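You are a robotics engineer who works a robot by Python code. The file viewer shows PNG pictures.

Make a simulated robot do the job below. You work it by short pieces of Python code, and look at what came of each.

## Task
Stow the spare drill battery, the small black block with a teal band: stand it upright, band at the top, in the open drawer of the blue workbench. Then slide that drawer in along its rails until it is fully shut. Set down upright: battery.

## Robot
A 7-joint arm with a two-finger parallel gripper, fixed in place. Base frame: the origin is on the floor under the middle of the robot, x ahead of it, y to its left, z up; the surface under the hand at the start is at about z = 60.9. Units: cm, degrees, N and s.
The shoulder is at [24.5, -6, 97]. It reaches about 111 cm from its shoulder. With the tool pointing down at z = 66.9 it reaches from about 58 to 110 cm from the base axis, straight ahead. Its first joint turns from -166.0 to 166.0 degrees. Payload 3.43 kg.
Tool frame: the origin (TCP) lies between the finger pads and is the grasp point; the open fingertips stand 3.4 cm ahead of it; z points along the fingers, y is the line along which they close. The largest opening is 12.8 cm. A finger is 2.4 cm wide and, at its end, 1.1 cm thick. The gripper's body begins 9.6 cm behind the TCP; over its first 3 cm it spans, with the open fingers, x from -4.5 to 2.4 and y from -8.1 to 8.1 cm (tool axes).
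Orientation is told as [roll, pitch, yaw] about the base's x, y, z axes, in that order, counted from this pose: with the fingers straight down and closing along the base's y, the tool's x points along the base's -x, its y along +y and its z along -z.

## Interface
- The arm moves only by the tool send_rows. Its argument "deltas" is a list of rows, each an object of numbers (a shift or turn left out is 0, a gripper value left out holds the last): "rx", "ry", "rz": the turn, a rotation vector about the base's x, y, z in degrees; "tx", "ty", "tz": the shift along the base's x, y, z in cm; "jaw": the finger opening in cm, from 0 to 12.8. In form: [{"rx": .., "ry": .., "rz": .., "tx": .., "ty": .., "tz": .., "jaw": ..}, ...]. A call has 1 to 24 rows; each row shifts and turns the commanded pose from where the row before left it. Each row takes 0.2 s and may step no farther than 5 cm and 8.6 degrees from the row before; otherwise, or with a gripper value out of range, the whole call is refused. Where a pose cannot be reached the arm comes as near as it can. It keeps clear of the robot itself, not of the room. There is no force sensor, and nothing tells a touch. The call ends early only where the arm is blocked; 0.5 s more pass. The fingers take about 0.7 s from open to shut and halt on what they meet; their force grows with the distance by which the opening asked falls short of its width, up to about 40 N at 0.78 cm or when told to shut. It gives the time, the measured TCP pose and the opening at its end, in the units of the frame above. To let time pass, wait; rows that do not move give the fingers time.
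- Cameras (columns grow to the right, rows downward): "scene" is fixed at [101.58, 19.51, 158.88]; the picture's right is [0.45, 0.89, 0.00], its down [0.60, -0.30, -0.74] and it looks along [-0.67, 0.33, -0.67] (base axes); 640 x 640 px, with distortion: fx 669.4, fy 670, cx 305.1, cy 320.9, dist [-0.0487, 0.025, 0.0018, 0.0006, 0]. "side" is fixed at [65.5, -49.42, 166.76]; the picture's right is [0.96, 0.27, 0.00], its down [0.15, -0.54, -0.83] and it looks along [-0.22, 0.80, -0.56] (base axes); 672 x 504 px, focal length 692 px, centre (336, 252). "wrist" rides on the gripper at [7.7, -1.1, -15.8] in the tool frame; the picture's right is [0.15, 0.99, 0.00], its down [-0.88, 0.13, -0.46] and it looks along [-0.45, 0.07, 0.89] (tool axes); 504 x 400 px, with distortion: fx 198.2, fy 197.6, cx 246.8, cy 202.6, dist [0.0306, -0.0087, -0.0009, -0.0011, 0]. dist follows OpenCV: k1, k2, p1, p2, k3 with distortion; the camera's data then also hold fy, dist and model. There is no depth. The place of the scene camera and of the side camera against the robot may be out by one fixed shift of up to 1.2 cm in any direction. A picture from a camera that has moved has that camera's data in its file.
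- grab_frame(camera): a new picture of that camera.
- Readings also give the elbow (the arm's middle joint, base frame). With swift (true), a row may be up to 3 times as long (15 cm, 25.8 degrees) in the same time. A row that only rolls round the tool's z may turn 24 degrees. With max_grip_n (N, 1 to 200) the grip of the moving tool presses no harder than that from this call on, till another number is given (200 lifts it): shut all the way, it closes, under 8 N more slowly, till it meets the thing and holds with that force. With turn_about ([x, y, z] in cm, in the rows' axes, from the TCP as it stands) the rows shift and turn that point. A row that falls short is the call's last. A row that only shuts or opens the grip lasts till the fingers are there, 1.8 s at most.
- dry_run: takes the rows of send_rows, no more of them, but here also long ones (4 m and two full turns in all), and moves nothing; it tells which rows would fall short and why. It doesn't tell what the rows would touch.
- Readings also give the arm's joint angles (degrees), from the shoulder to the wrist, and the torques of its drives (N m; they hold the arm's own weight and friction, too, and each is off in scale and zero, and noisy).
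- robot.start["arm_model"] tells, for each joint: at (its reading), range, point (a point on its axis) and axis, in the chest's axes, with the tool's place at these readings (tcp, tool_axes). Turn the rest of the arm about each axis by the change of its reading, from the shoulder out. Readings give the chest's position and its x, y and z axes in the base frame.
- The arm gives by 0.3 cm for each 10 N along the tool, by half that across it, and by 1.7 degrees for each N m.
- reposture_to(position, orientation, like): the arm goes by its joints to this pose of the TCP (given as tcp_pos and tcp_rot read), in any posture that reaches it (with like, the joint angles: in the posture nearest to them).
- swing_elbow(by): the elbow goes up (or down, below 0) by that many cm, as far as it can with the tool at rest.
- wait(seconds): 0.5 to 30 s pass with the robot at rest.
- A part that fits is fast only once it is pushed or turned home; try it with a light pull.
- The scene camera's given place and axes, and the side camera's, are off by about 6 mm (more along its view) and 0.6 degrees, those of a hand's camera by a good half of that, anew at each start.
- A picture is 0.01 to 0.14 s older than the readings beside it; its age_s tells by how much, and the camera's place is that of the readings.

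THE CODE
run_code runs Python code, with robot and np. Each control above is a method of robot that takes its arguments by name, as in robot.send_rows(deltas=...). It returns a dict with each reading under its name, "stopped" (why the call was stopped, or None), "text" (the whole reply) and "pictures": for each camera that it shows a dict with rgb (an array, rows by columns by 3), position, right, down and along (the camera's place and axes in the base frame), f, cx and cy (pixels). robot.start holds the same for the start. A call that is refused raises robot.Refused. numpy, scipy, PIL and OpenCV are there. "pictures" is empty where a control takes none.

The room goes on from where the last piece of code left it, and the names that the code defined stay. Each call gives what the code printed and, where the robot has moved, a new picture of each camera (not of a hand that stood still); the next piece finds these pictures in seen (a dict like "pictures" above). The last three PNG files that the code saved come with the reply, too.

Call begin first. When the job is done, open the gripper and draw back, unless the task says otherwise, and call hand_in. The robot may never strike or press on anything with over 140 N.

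Request:
begin()

```text
The code runs in /workdir/runs/start0.
t: 0.0
tcp_pos: [23.33, 52.8, 111.32]
tcp_rot: [0.1, 0.1, 0.1]
opening: 12.79
joint angles: [-92.2, 18.5, 3.0, 80.3, 10.4, 81.0, 84.7]
joint torques: [0.65, -24.73, -0.39, -15.27, 0.27, -0.57, 0.76]
elbow: [23.76, 12.51, 138.62]
chest position: [25.85, 0.08, 96.56]
chest axes: [[0.9999, 0.0, -0.0136], [0.0, 1.0, 0.0], [0.0136, 0.0, 0.9999]]
at 0 s; pictures: scene, wrist, side
```

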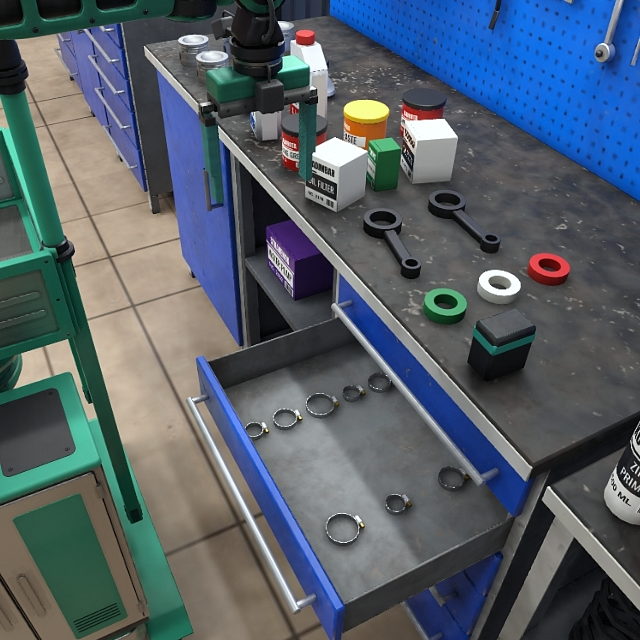

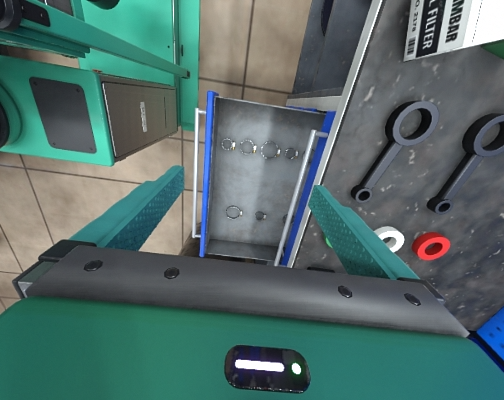

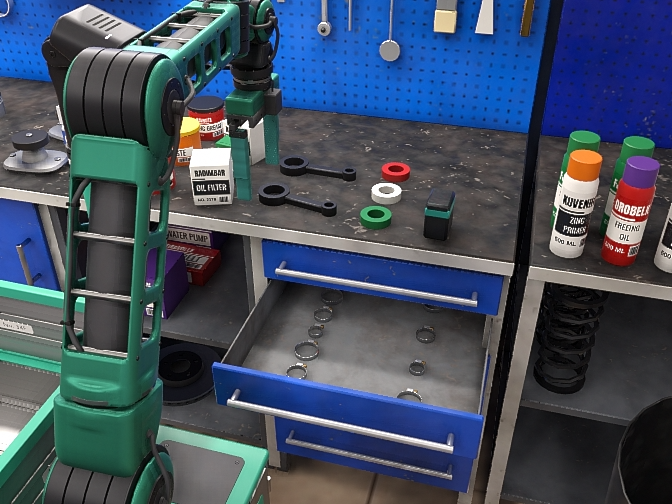

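```python
import numpy as np, cv2
from PIL import Image
np.set_printoptions(precision=3, suppress=True)
s=robot.start
print(s.keys())
for k,v in s.items():
    if k not in('pictures','text'): print(k,v)
for c,p in s['pictures'].items():
    print(c,{k:v for k,v in p.items() if k!='rgb'})
def save(p,name,box=None,sc=2):
    im=Image.fromarray(np.asarray(p['rgb'],dtype=np.uint8))
    if box: im=im.crop(box)
    im=im.resize((int(im.width*sc),int(im.height*sc)),Image.LANCZOS)
    im.save(name)
P=s['pictures']
save(P['scene'],'a.png',(160,240,640,640),2.5)
save(P['side'],'b.png',(190,140,540,490),3)
save(P['wrist'],'c.png',None,2.4)
```

```text
dict_keys(['stopped', 'text', 't', 'tcp_pos', 'tcp_rot', 'opening', 'joint angles', 'joint torques', 'elbow', 'chest position', 'chest axes', 'pictures', 'arm_model'])
stopped None
t 0.0
tcp_pos [23.33, 52.8, 111.32]
tcp_rot [0.1, 0.1, 0.1]
opening 12.79
joint angles [-92.2, 18.5, 3.0, 80.3, 10.4, 81.0, 84.7]
joint torques [0.65, -24.73, -0.39, -15.27, 0.27, -0.57, 0.76]
elbow [23.76, 12.51, 138.62]
chest position [25.85, 0.08, 96.56]
chest axes [[0.9999, 0.0, -0.0136], [0.0, 1.0, 0.0], [0.0136, 0.0, 0.9999]]
arm_model {'at': [-92.21, 18.53, 3.05, 80.33, 10.42, 80.99, 84.75], 'range': [[-164.0, 164.0], [-84.0, 118.0], [-147.0, 147.0], [2.0, 147.0], [-84.0, 84.0], [-115.0, 115.0], [-172.0, 172.0]], 'point': [[-1.12, -6.0, -14.65], [-1.32, -6.0, 0.35], [-1.67, -1.66, 13.31], [-2.82, 12.38, 42.23], [-5.68, 44.3, 41.4], [-4.87, 52.79, 40.08], [-4.7, 52.8, 33.09]], 'axis': [[0.0136, 0.0, -0.9999], [-0.9992, -0.0386, -0.0136], [-0.0252, 0.3176, 0.9479], [-0.996, -0.0889, 0.0033], [0.0105, -0.1544, -0.9879], [-0.9956, 0.0905, -0.0247], [0.0249, 0.0015, -0.9997]], 'slides': [False, False, False, False, False, False, False], 'tcp': [-4.25, 52.83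, 14.99], 'tool_axes': [[-0.9997, -0.0011, -0.0249], [-0.0011, 1.0, 0.0015], [0.0249, 0.0015, -0.9997]]}
scene {'position': array([101.58,  19.51, 158.88]), 'right': array([0.448, 0.894, 0.   ]), 'down': array([ 0.597, -0.299, -0.744]), 'along': array([-0.666,  0.333, -0.668]), 'f': 669.4, 'cx': 305.1, 'cy': 320.9, 'fy': 670.0, 'dist': array([-0.049,  0.025,  0.002,  0.001,  0.   ]), 'model': 'radial', 'age_s': 0.039}
wrist {'position': array([ 15.57,  51.62, 127.23]), 'right': array([-0.146,  0.989,  0.002]), 'down': array([0.882, 0.13 , 0.454]), 'along': array([ 0.449,  0.068, -0.891]), 'f': 198.2, 'cx': 246.8, 'cy': 202.6, 'fy': 197.6, 'dist': array([ 0.031, -0.009, -0.001, -0.001,  0.   ]), 'model': 'radial', 'age_s': 0.027}
side {'position': array([ 65.5 , -49.42, 166.76]), 'right': array([0.963, 0.268, 0.   ]), 'down': array([ 0.15 , -0.539, -0.829]), 'along': array([-0.222,  0.798, -0.56 ]), 'f': 692.4, 'cx': 336.0, 'cy': 252.0, 'age_s': 0.045}
at 0 s; pictures: a.png, b.png, c.png
```

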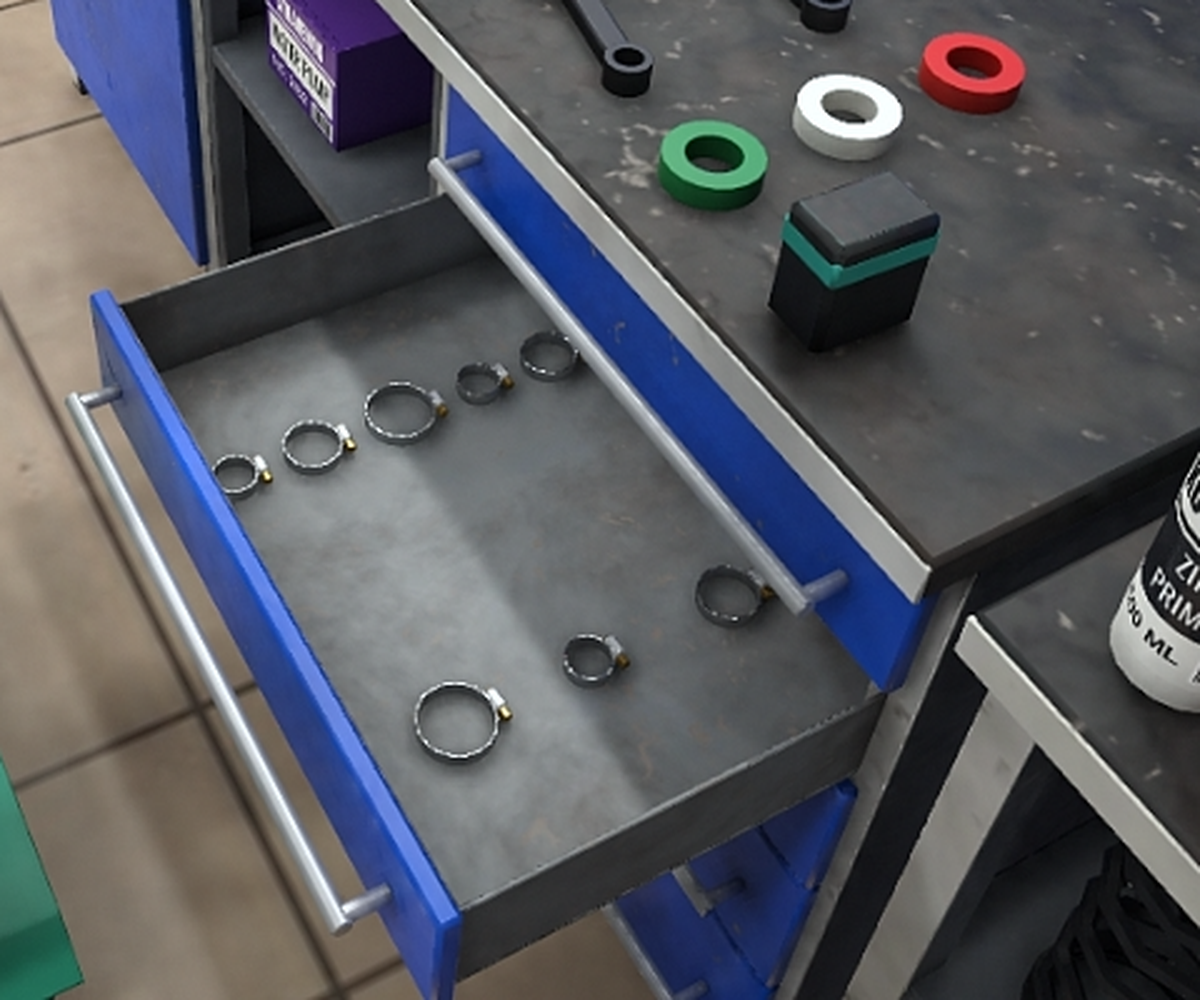

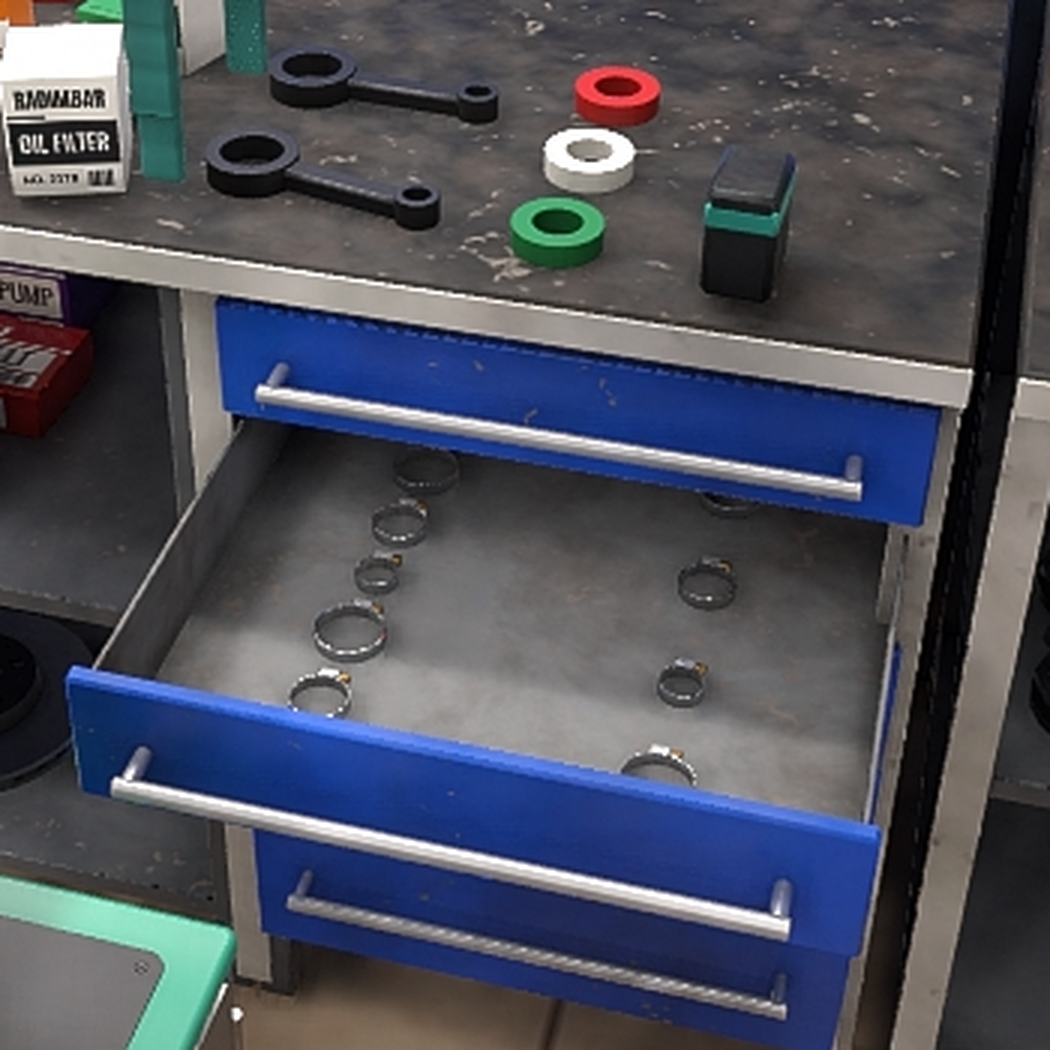

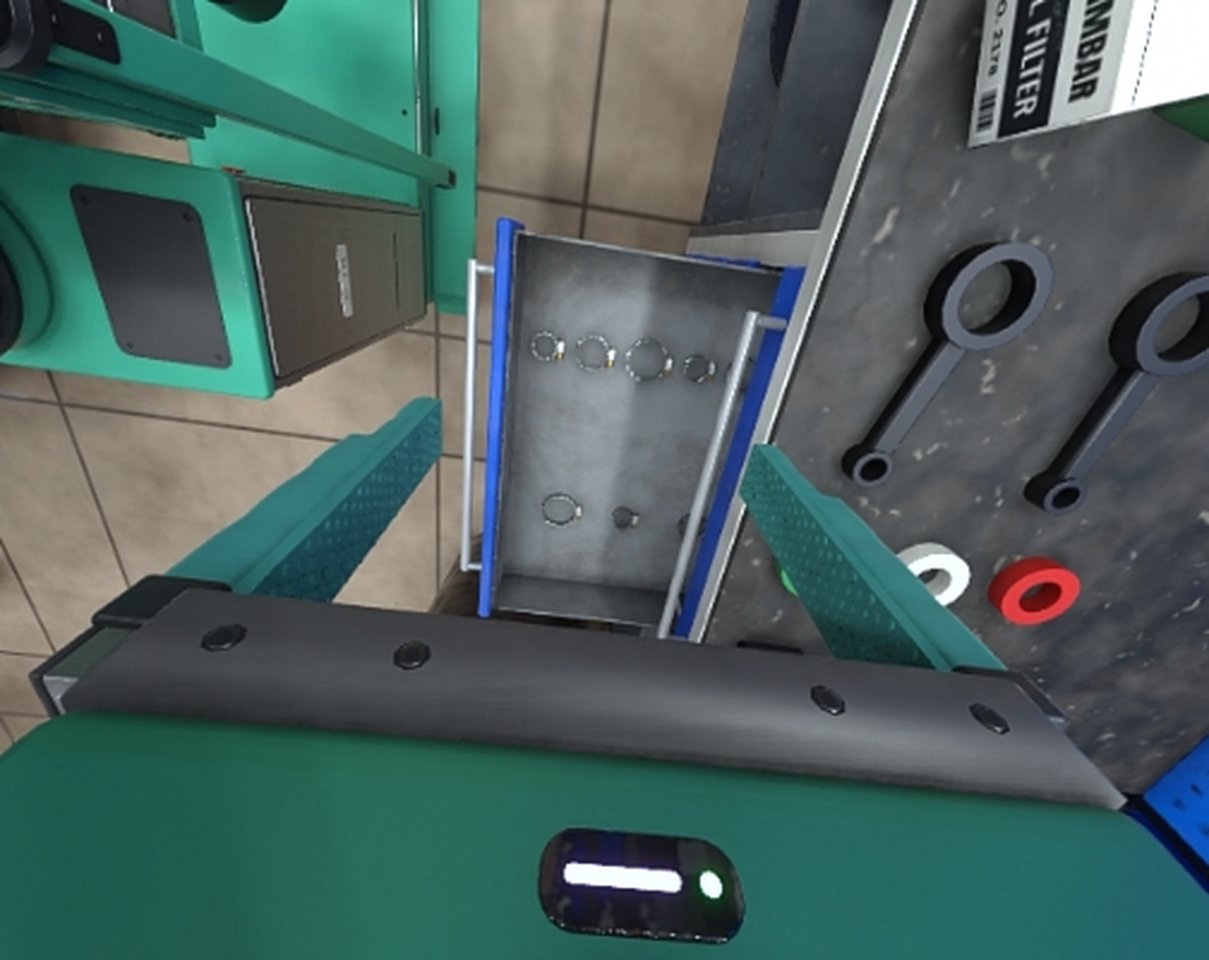

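```python
def KD(p):
    K=np.array([[p['f'],0,p['cx']],[0,p.get('fy',p['f']),p['cy']],[0,0,1.]])
    D=np.array(p.get('dist',np.zeros(5)),float)
    return K,D
def Rm(p):
    R=np.array([p['right'],p['down'],p['along']],float)
    u,_,vt=np.linalg.svd(R); return u@vt
def ray(p,uv):
    K,D=KD(p)
    x=cv2.undistortPoints(np.array([[uv]],float),K,D)[0,0]
    d=Rm(p).T@np.array([x[0],x[1],1]); return np.array(p['position'],float),d/np.linalg.norm(d)
def proj(p,X):
    K,D=KD(p); X=np.atleast_2d(np.array(X,float))
    Xc=(X-np.array(p['position']))@Rm(p).T
    return cv2.projectPoints(Xc,np.zeros(3),np.zeros(3),K,D)[0][:,0]
def tri(obs):
    A=np.zeros((3,3));b=np.zeros(3);rs=[]
    for p,uv in obs:
        o,d=ray(p,uv);M=np.eye(3)-np.outer(d,d);A+=M;b+=M@o;rs.append((o,M))
    X=np.linalg.solve(A,b)
    return X,[round(float(np.linalg.norm(M@(X-o))),2) for o,M in rs]
def onz(p,uv,z):
    o,d=ray(p,uv);return o+d*(z-o[2])/d[2]
sc=lambda u,v:(P['scene'],(160+u/2.5-.5,240+v/2.5-.5))
sd=lambda u,v:(P['side'],(190+u/3-.5,140+v/3-.5))
wr=lambda u,v:(P['wrist'],(u/2.4-.5,v/2.4-.5))
pts={
'front top -x':[sc(99,294),sd(73,671),wr(507,220)],
'front top +x':[sc(450,917),sd(877,830),wr(485,614)],
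'handle -x':[sc(73,400),sd(114,788),wr(472,262)],
'handle +x':[sc(338,928),sd(790,928),wr(466,570)],
'tophandle -x':[sc(436,165),sd(258,394),wr(752,314)],
'tophandle +x':[sc(800,606),sd(860,490)],
'bench corner':[sc(930,567),sd(972,372)],
'topdrawer low +x':[sc(888,690),sd(920,525)],
'c1':[sc(457,718),sd(660,772),wr(560,510)],
'c2':[sc(590,657),sd(681,683),wr(624,517)],
'c3':[sc(728,592),sd(707,582)],
'c4':[sc(400,410),sd(350,630),wr(648,359)],
'c5':[sc(312,445),sd(320,692),wr(593,352)],
'c6':[sc(481,381),sd(377,571),wr(697,367)],
'bat top':[sc(866,208),sd(752,175)],
'bat bottom corner':[sc(815,350),sd(768,302)],
'green':[sc(713,152),sd(558,220)],
'white':[sc(848,105),sd(589,150)],
'red':[sc(972,62),sd(618,85),wr(1040,593)],
}
for k,o in pts.items():
    print(k,*tri(o),tri(o[:2])[0])
```

```text
front top -x [14.625 42.022 71.157] [0.87, 0.2, 0.71] [15.46  40.942 72.402]
front top +x [67.449 42.308 71.263] [0.53, 0.11, 0.48] [67.542 41.624 72.005]
handle -x [19.195 37.56  66.104] [0.66, 0.04, 0.69] [19.548 36.834 66.917]
handle +x [63.324 37.87  66.243] [0.77, 0.08, 0.81] [63.385 36.994 67.138]
tophandle -x [19.102 67.405 77.453] [0.54, 0.18, 0.68] [19.331 66.664 77.798]
tophandle +x [63.15  66.566 78.241] [0.07, 0.07] [63.15  66.566 78.241]
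bench corner [69.144 68.018 88.343] [0.13, 0.13] [69.144 68.018 88.343]
topdrawer low +x [67.568 70.787 72.782] [0.05, 0.05] [67.568 70.787 72.782]
c1 [52.747 51.451 62.764] [0.77, 0.34, 0.53] [53.23  50.294 64.191]
c2 [52.582 61.542 62.213] [0.61, 0.17, 0.63] [52.798 60.605 63.   ]
c3 [52.829 71.638 63.3  ] [0.01, 0.01] [52.829 71.638 63.3  ]
c4 [27.847 60.301 62.358] [0.75, 0.21, 0.7] [28.436 59.132 63.435]
c5 [28.006 52.892 62.643] [0.82, 0.2, 0.66] [28.671 51.741 63.871]
c6 [27.937 67.146 62.431] [0.62, 0.13, 0.59] [28.399 66.152 63.246]
bat top [52.854 74.919 97.01 ] [0.16, 0.16] [52.854 74.919 97.01 ]
bat bottom corner [55.101 71.353 89.375] [0.19, 0.19] [55.101 71.353 89.375]
green [39.558 75.088 91.106] [0.04, 0.04] [39.558 75.088 91.106]
white [39.487 85.887 91.007] [0.04, 0.04] [39.487 85.887 91.007]
red [39.017 97.643 90.627] [0.51, 0.33, 0.52] [39.615 96.304 91.235]
at 0 s; pictures: none, as the robot has not moved
```

```python
from scipy.spatial.transform import Rotation as Ro
R0=np.diag([-1.,1,-1])
def Rof(rpy): return Ro.from_euler('xyz',rpy,degrees=True).as_matrix()@R0
last=robot.start
def show(r):
    print({k:r[k] for k in ('t','tcp_pos','tcp_rot','opening','joint angles','joint torques','elbow','stopped') if k in r})
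def plan(pos,rpy=None,step=3.,astep=6.,jaw=None,frm=None,ease=True):
    p0,r0=(np.array(last['tcp_pos']),last['tcp_rot']) if frm is None else (np.array(frm[0],float),frm[1])
    d=np.array(pos,float)-p0
    rv=np.zeros(3) if rpy is None else Ro.from_matrix(Rof(rpy)@Rof(r0).T).as_rotvec(degrees=True)
    n=max(1,int(np.ceil(max(np.linalg.norm(d)/step,np.linalg.norm(rv)/astep))))
    if ease and n>=2:
        w=np.array([.33,.67]+[1]*(n-1)+[.67,.33]) if n>=3 else np.ones(n)
    else: w=np.ones(n)
    w=w/w.sum()
    rows=[dict(tx=float(d[0]*a),ty=float(d[1]*a),tz=float(d[2]*a),rx=float(rv[0]*a),ry=float(rv[1]*a),rz=float(rv[2]*a)) for a in w]
    if jaw is not None:
        for r in rows: r['jaw']=float(jaw)
    return rows
def send(rows,**kw):
    global last
    for i in range(0,len(rows),24):
        last=robot.send_rows(deltas=rows[i:i+24],**kw)
        if last['stopped']: print('STOP',last['text']);break
    show(last);return last
def move(pos,rpy=None,step=3.,astep=6.,jaw=None,**kw):
    return send(plan(pos,rpy,step,astep,jaw),**kw)
rows=plan([45,55,112],[0,0,90])
print(len(rows)); print(robot.dry_run(deltas=rows)['text'])
r=send(rows)
print(r['text'])
```

```text
18
every row is in reach
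{'t': 4.7, 'tcp_pos': [44.88, 55.04, 112.14], 'tcp_rot': [0.1, 0.2, 90.0], 'opening': 12.79, 'joint angles': [-72.2, 27.3, -5.9, 65.4, -36.5, 86.6, 13.4], 'joint torques': [1.36, -28.79, -0.57, -14.44, 0.27, -0.63, 0.74], 'elbow': [32.29, 17.28, 135.81], 'stopped': None}
t: 4.7
tcp_pos: [44.88, 55.04, 112.14]
tcp_rot: [0.1, 0.2, 90.0]
opening: 12.79
joint angles: [-72.2, 27.3, -5.9, 65.4, -36.5, 86.6, 13.4]
joint torques: [1.36, -28.79, -0.57, -14.44, 0.27, -0.63, 0.74]
elbow: [32.29, 17.28, 135.81]
joints allow a turn about the tool's z of: [280.0, -240.0]
chest position: [25.82, 0.08, 96.56]
chest axes: [[0.9999, 0.0, -0.0136], [0.0, 1.0, 0.0], [0.0136, 0.0, 0.9999]]
at 5 s; pictures: scene, wrist, side
```

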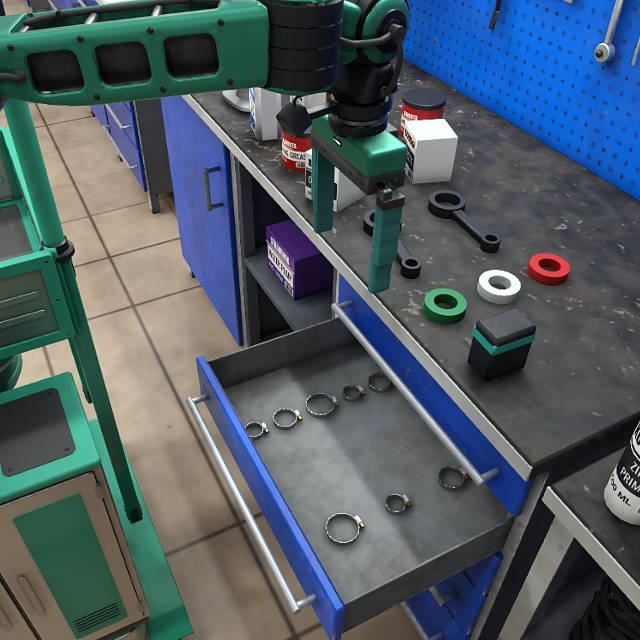

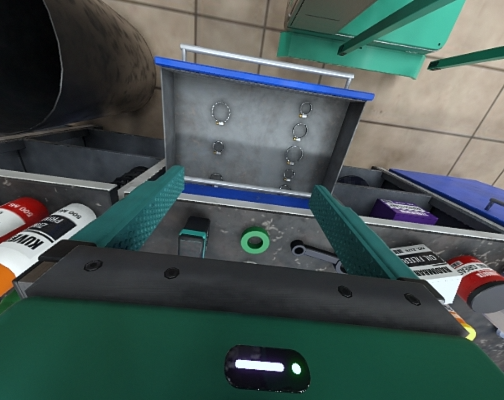

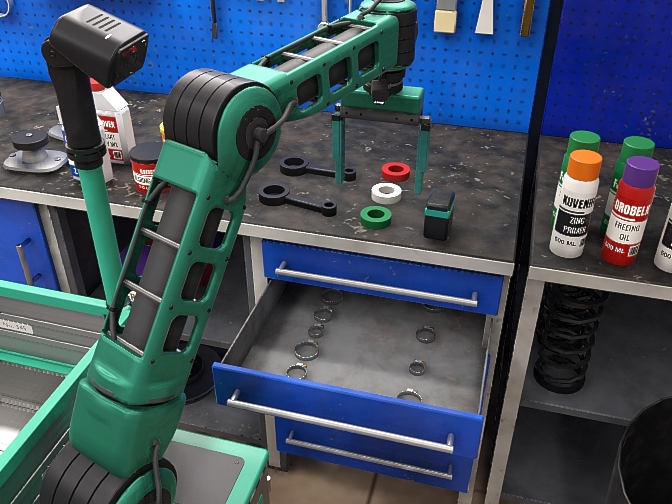

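```python
V={0:P,1:dict(seen)}
save(seen['wrist'],'a.png',(130,20,400,280),4)
r=move([52.6,74,107],[0,0,90])
V[2]=r['pictures']
save(V[2]['wrist'],'b.png',(130,20,400,280),4)
save(V[2]['scene'],'c.png',(400,180,620,400),4)
```

```text
{'t': 8.2, 'tcp_pos': [49.91, 67.99, 108.67], 'tcp_rot': [-0.1, -0.1, 90.0], 'opening': 12.79, 'joint angles': [-71.6, 54.9, 0.7, 20.0, -5.2, 104.8, -13.0], 'joint torques': [0.46, -38.32, 0.28, -13.73, 0.31, -0.51, 0.77], 'elbow': [36.74, 31.66, 120.05], 'stopped': None}
Traceback (most recent call last):
  File "code4", line 6, in <module>
    save(V[2]['wrist'],'b.png',(130,20,400,280),4)
         ~~~~^^^^^^^^^
KeyError: 'wrist'
at 8 s; pictures: scene, wrist, side, a.png
```

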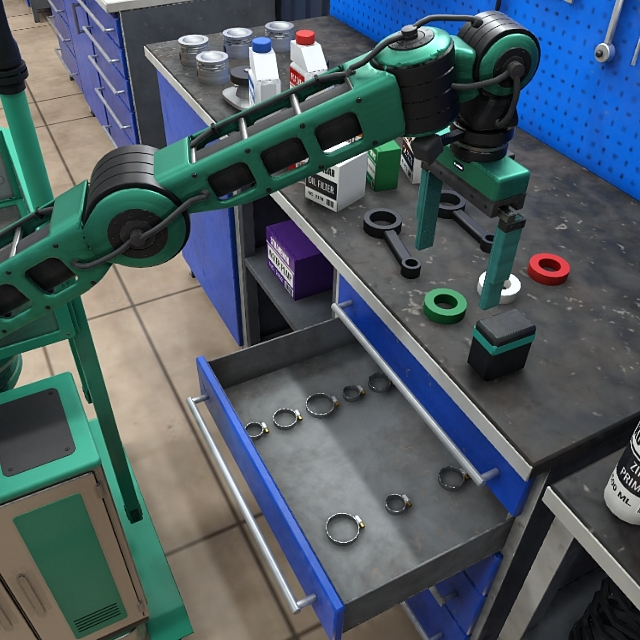

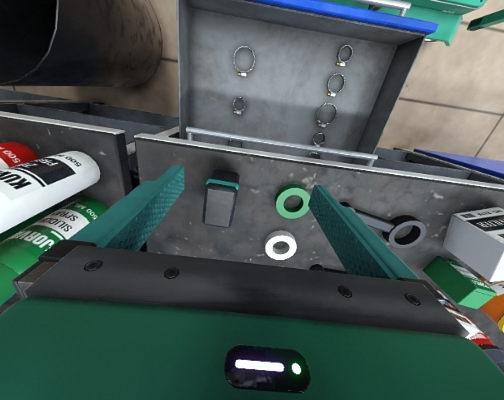

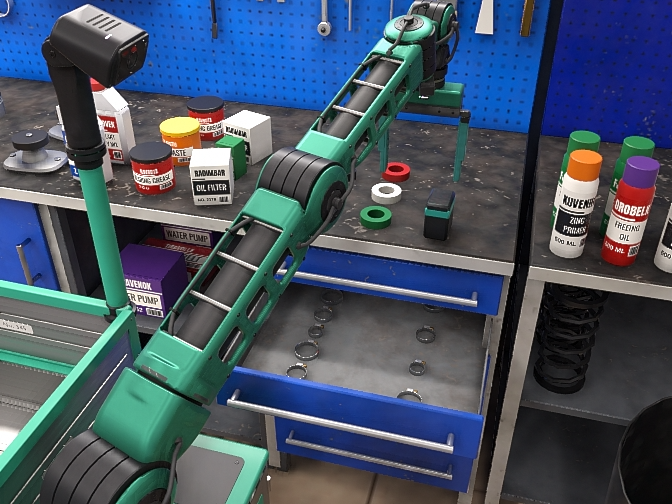

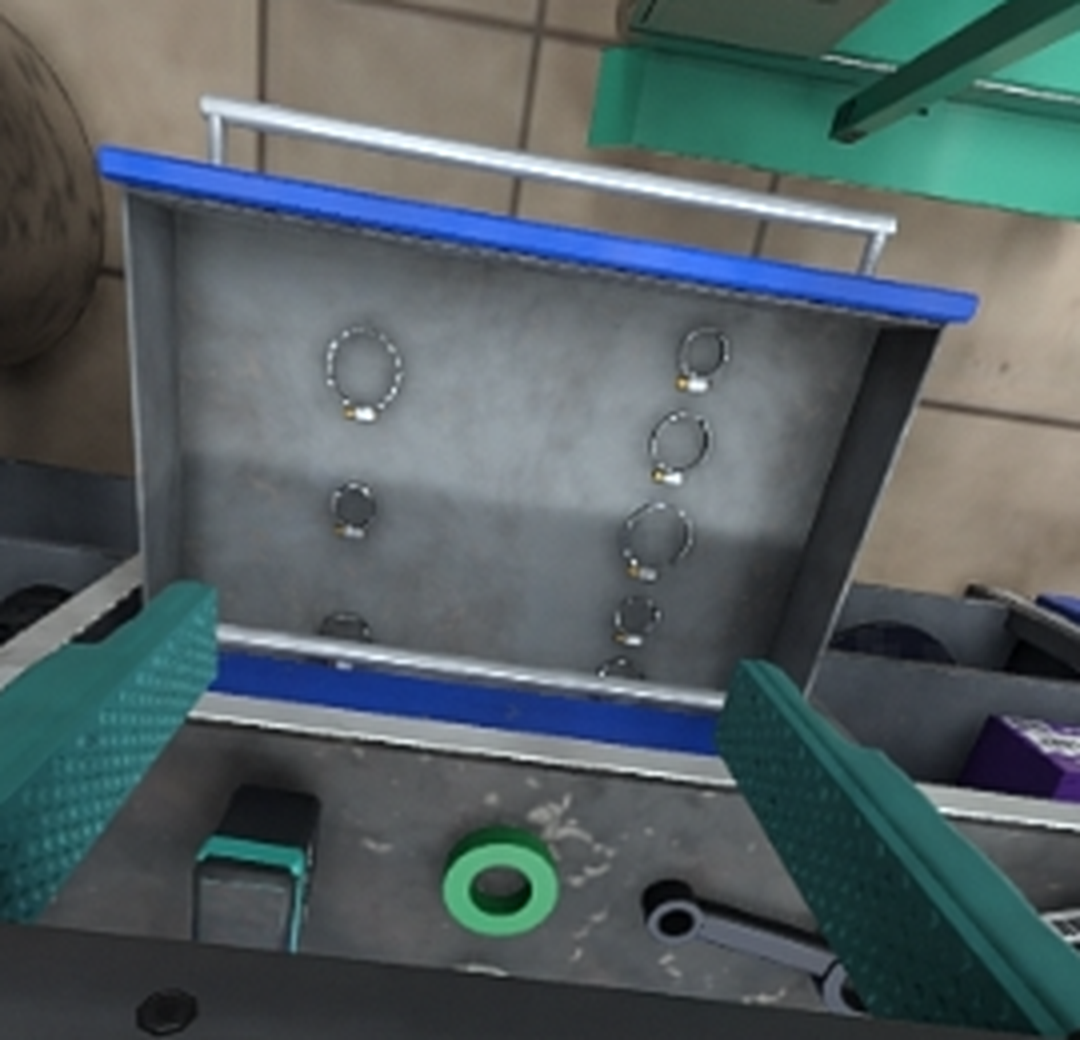

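```python
print(last['text'])
V[2]=dict(seen)
for pos,rpy in [([52.6,75.5,94],[0,0,90]),([52.6,75.5,100],[0,0,90]),([52.6,73,100],[0,0,90]),([52.6,75.5,94],[0,-10,90]),([52.6,75.5,94],[0,-20,90]),([52.6,75.5,102],[0,-20,90]),([52.6,75.5,102],[0,-15,90])]:
    rows=plan(pos,rpy,step=4)
    print(pos,rpy,Rof(rpy)[:,2],robot.dry_run(deltas=rows)['text'])
save(V[2]['wrist'],'b.png',(150,120,330,280),6)
save(V[2]['scene'],'c.png',(450,290,550,390),9)
save(P['side'],'a.png',(405,175,475,250),12)
```

```text
t: 8.2
tcp_pos: [49.91, 67.99, 108.67]
tcp_rot: [-0.1, -0.1, 90.0]
opening: 12.79
joint angles: [-71.6, 54.9, 0.7, 20.0, -5.2, 104.8, -13.0]
joint torques: [0.46, -38.32, 0.28, -13.73, 0.31, -0.51, 0.77]
elbow: [36.74, 31.66, 120.05]
out of reach, approached as far as the arm can: row 8 (row 8: the arm is stretched; short by 2.0 cm and 0.0 degrees)
joints allow a turn about the tool's z of: [0.0, -160.0]
chest position: [25.83, 0.09, 96.55]
chest axes: [[0.9999, 0.0, -0.0137], [0.0, 1.0, -0.0001], [0.0137, 0.0001, 0.9999]]
[52.6, 75.5, 94] [0, 0, 90] [ 0.  0. -1.] would fall short: row 3, 4, 5, 6, 7 (row 3: the arm is stretched; short by 2.0 cm and 0.0 degrees; no clear posture reaches the last pose from here; it does with the tool turned by [30.0, 0.0, 0.0] degrees about the base axes)
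[52.6, 75.5, 100] [0, 0, 90] [ 0.  0. -1.] would fall short: row 2, 3, 4, 5, 6 (row 2: the arm is stretched; short by 2.0 cm and 0.0 degrees; no clear posture reaches the last pose from here; it does with the tool turned by [30.0, 0.0, 0.0] degrees about the base axes)
[52.6, 73, 100] [0, 0, 90] [ 0.  0. -1.] would fall short: row 2, 3, 4, 6 (row 2: the arm is stretched; short by 0.9 cm and 0.0 degrees; no clear posture reaches the last pose from here; it does with the tool turned by [30.0, 0.0, 0.0] degrees about the base axes)
[52.6, 75.5, 94] [0, -10, 90] [ 0.     0.174 -0.985] every row is in reach
[52.6, 75.5, 94] [0, -20, 90] [ 0.     0.342 -0.94 ] every row is in reach
[52.6, 75.5, 102] [0, -20, 90] [ 0.     0.342 -0.94 ] every row is in reach
[52.6, 75.5, 102] [0, -15, 90] [ 0.     0.259 -0.966] every row is in reach
at 8 s; pictures: scene, wrist, side, b.png, c.png, a.png
```

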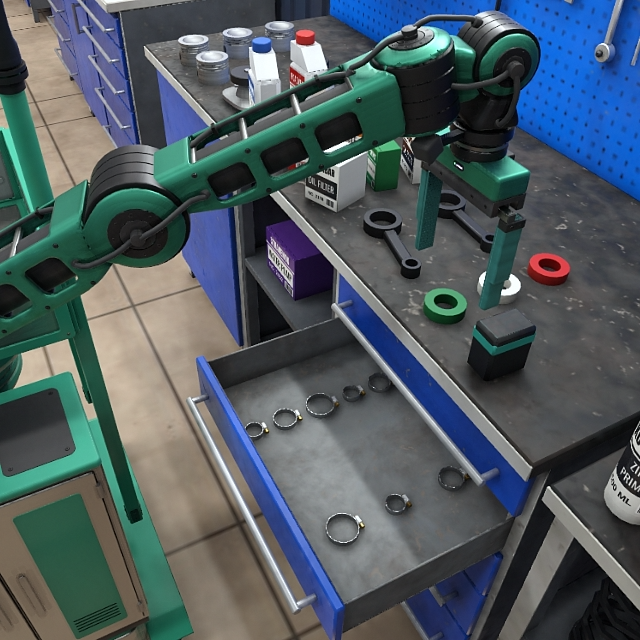

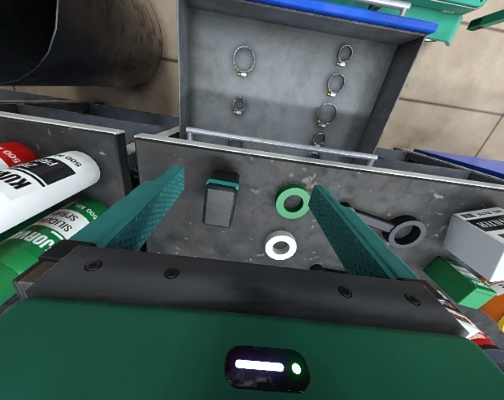

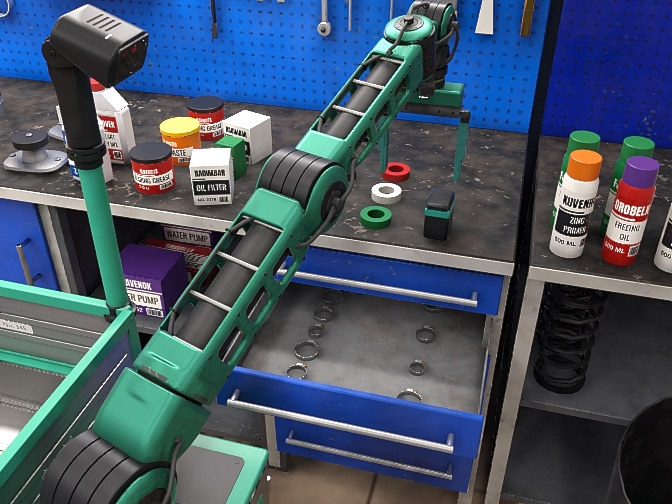

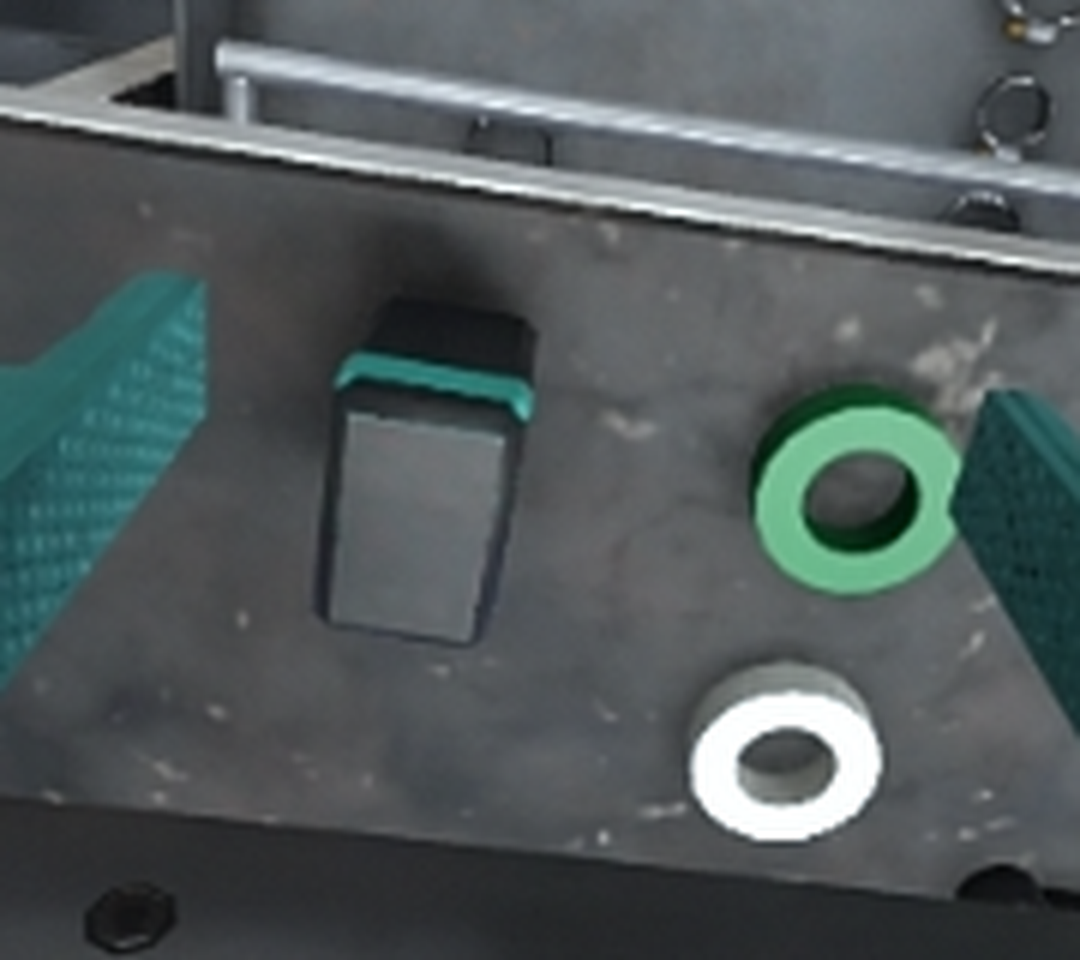

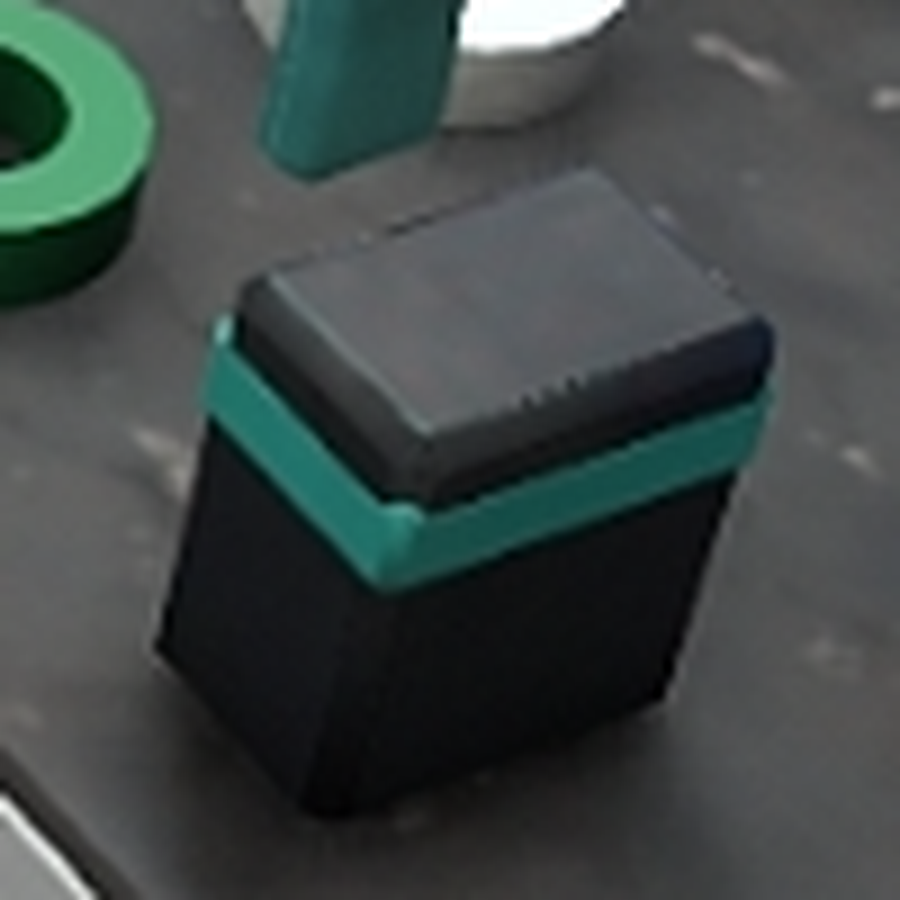

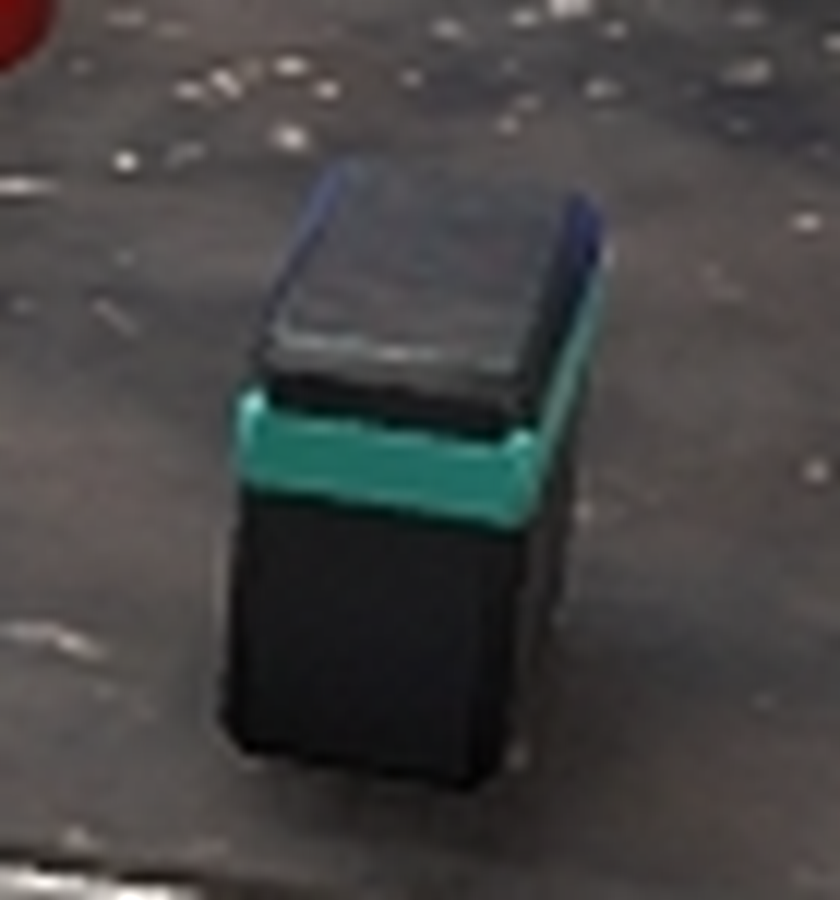

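```python
def cp(view,cam,box0,scl): return lambda u,v:(V[view][cam],(box0[0]+u/scl-.5,box0[1]+v/scl-.5))
w2=cp(2,'wrist',(150,120),6); s2=cp(2,'scene',(450,290),9); d0=cp(0,'side',(405,175),12); w1=cp(1,'wrist',(130,20),4)
obs={
'top +x -y':[w2(350,413),s2(428,436),d0(520,368)],
'top -x -y':[w2(506,436),s2(272,276),d0(278,335)],
'top +x +y':[w2(329,622),s2(752,314),d0(567,195)],
'top -x +y':[w2(470,641),s2(590,168),d0(345,162)],
}
for k,o in obs.items(): print(k,*tri(o),tri(o[1:])[0],onz(*o[0],96.0))
print('green',tri([w2(860,499),w1(500,888)]))
rows=plan([52.5,69.5,106],[0,-18,90],step=2.5,astep=4)
print(robot.dry_run(deltas=rows)['text'])
send(rows)
```

```text
top +x -y [54.918 72.043 97.23 ] [0.39, 0.27, 0.16] [54.877 71.697 97.308] [55.347 72.946 96.   ]
top -x -y [50.95  72.165 97.167] [0.43, 0.25, 0.21] [50.803 71.971 97.148] [51.279 73.005 96.   ]
top +x +y [55.013 78.126 97.345] [0.49, 0.22, 0.29] [54.822 78.037 97.172] [55.575 79.492 96.   ]
top -x +y [51.182 78.208 97.321] [0.51, 0.26, 0.27] [50.989 78.058 97.202] [51.557 79.559 96.   ]
green (array([39.782, 76.124, 90.382]), [0.02, 0.02])
every row is in reach
{'t': 11.1, 'tcp_pos': [52.78, 69.56, 105.85], 'tcp_rot': [0.0, -18.2, 89.9], 'opening': 12.79, 'joint angles': [-65.7, 39.6, 3.6, 55.0, -9.9, 68.0, -12.1], 'joint torques': [1.0, -34.82, 0.35, -15.92, 0.21, -1.0, 0.77], 'elbow': [37.33, 23.65, 129.45], 'stopped': None}
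at 11 s; pictures: scene, wrist, side
```

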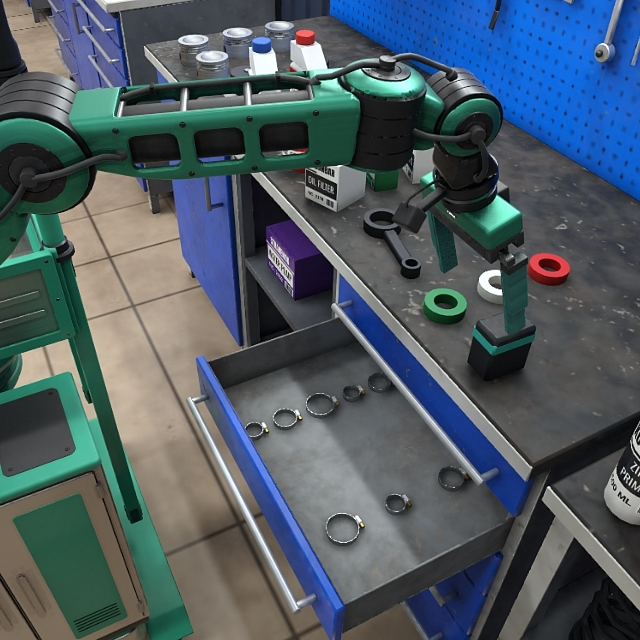

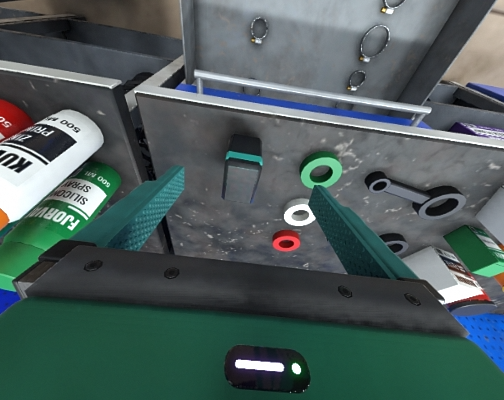

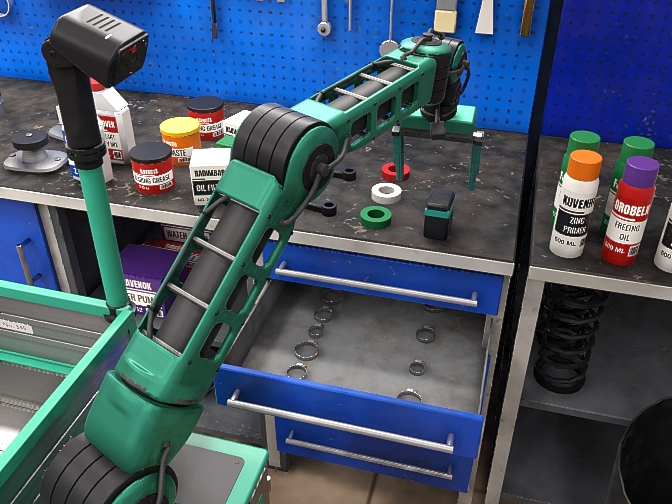

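```python
from PIL import ImageDraw
V[3]=dict(seen); poses={3:(last['tcp_pos'],last['tcp_rot'],last['opening'])}
def tips(pos,rpy,op):
    R=Rof(rpy);out=[]
    for sy in(-1,1):
        for x,y in[(-1.2,0),(1.2,0),(1.2,1.1),(-1.2,1.1)]:
            out.append(np.array(pos)+R@np.array([x,sy*(op/2+y),3.4]))
    return np.array(out)
def over(p,name,X,box,scl,col=(255,255,0),X2=None):
    im=Image.fromarray(np.asarray(p['rgb'],dtype=np.uint8)).crop(box)
    im=im.resize((int(im.width*scl),int(im.height*scl)),Image.LANCZOS);d=ImageDraw.Draw(im)
    for XX,c in((X,col),(X2,(255,0,255))):
        if XX is None: continue
        for u,v in proj(p,XX):
            u=(u+.5-box[0])*scl;v=(v+.5-box[1])*scl;d.ellipse([u-3,v-3,u+3,v+3],fill=c)
    im.save(name)
T=tips(*poses[3])
B=np.array([[54.9,72.05,97.2],[50.95,72.15,97.2],[55,78.1,97.2],[51.15,78.2,97.2]])
over(V[3]['scene'],'a.png',T,(410,230,560,390),6,X2=B)
over(V[3]['side'],'b.png',T,(370,130,500,250),7,X2=B)
over(V[3]['wrist'],'c.png',T,(160,110,350,260),6,X2=B)
```

```text
at 11 s; pictures: a.png, b.png, c.png
```

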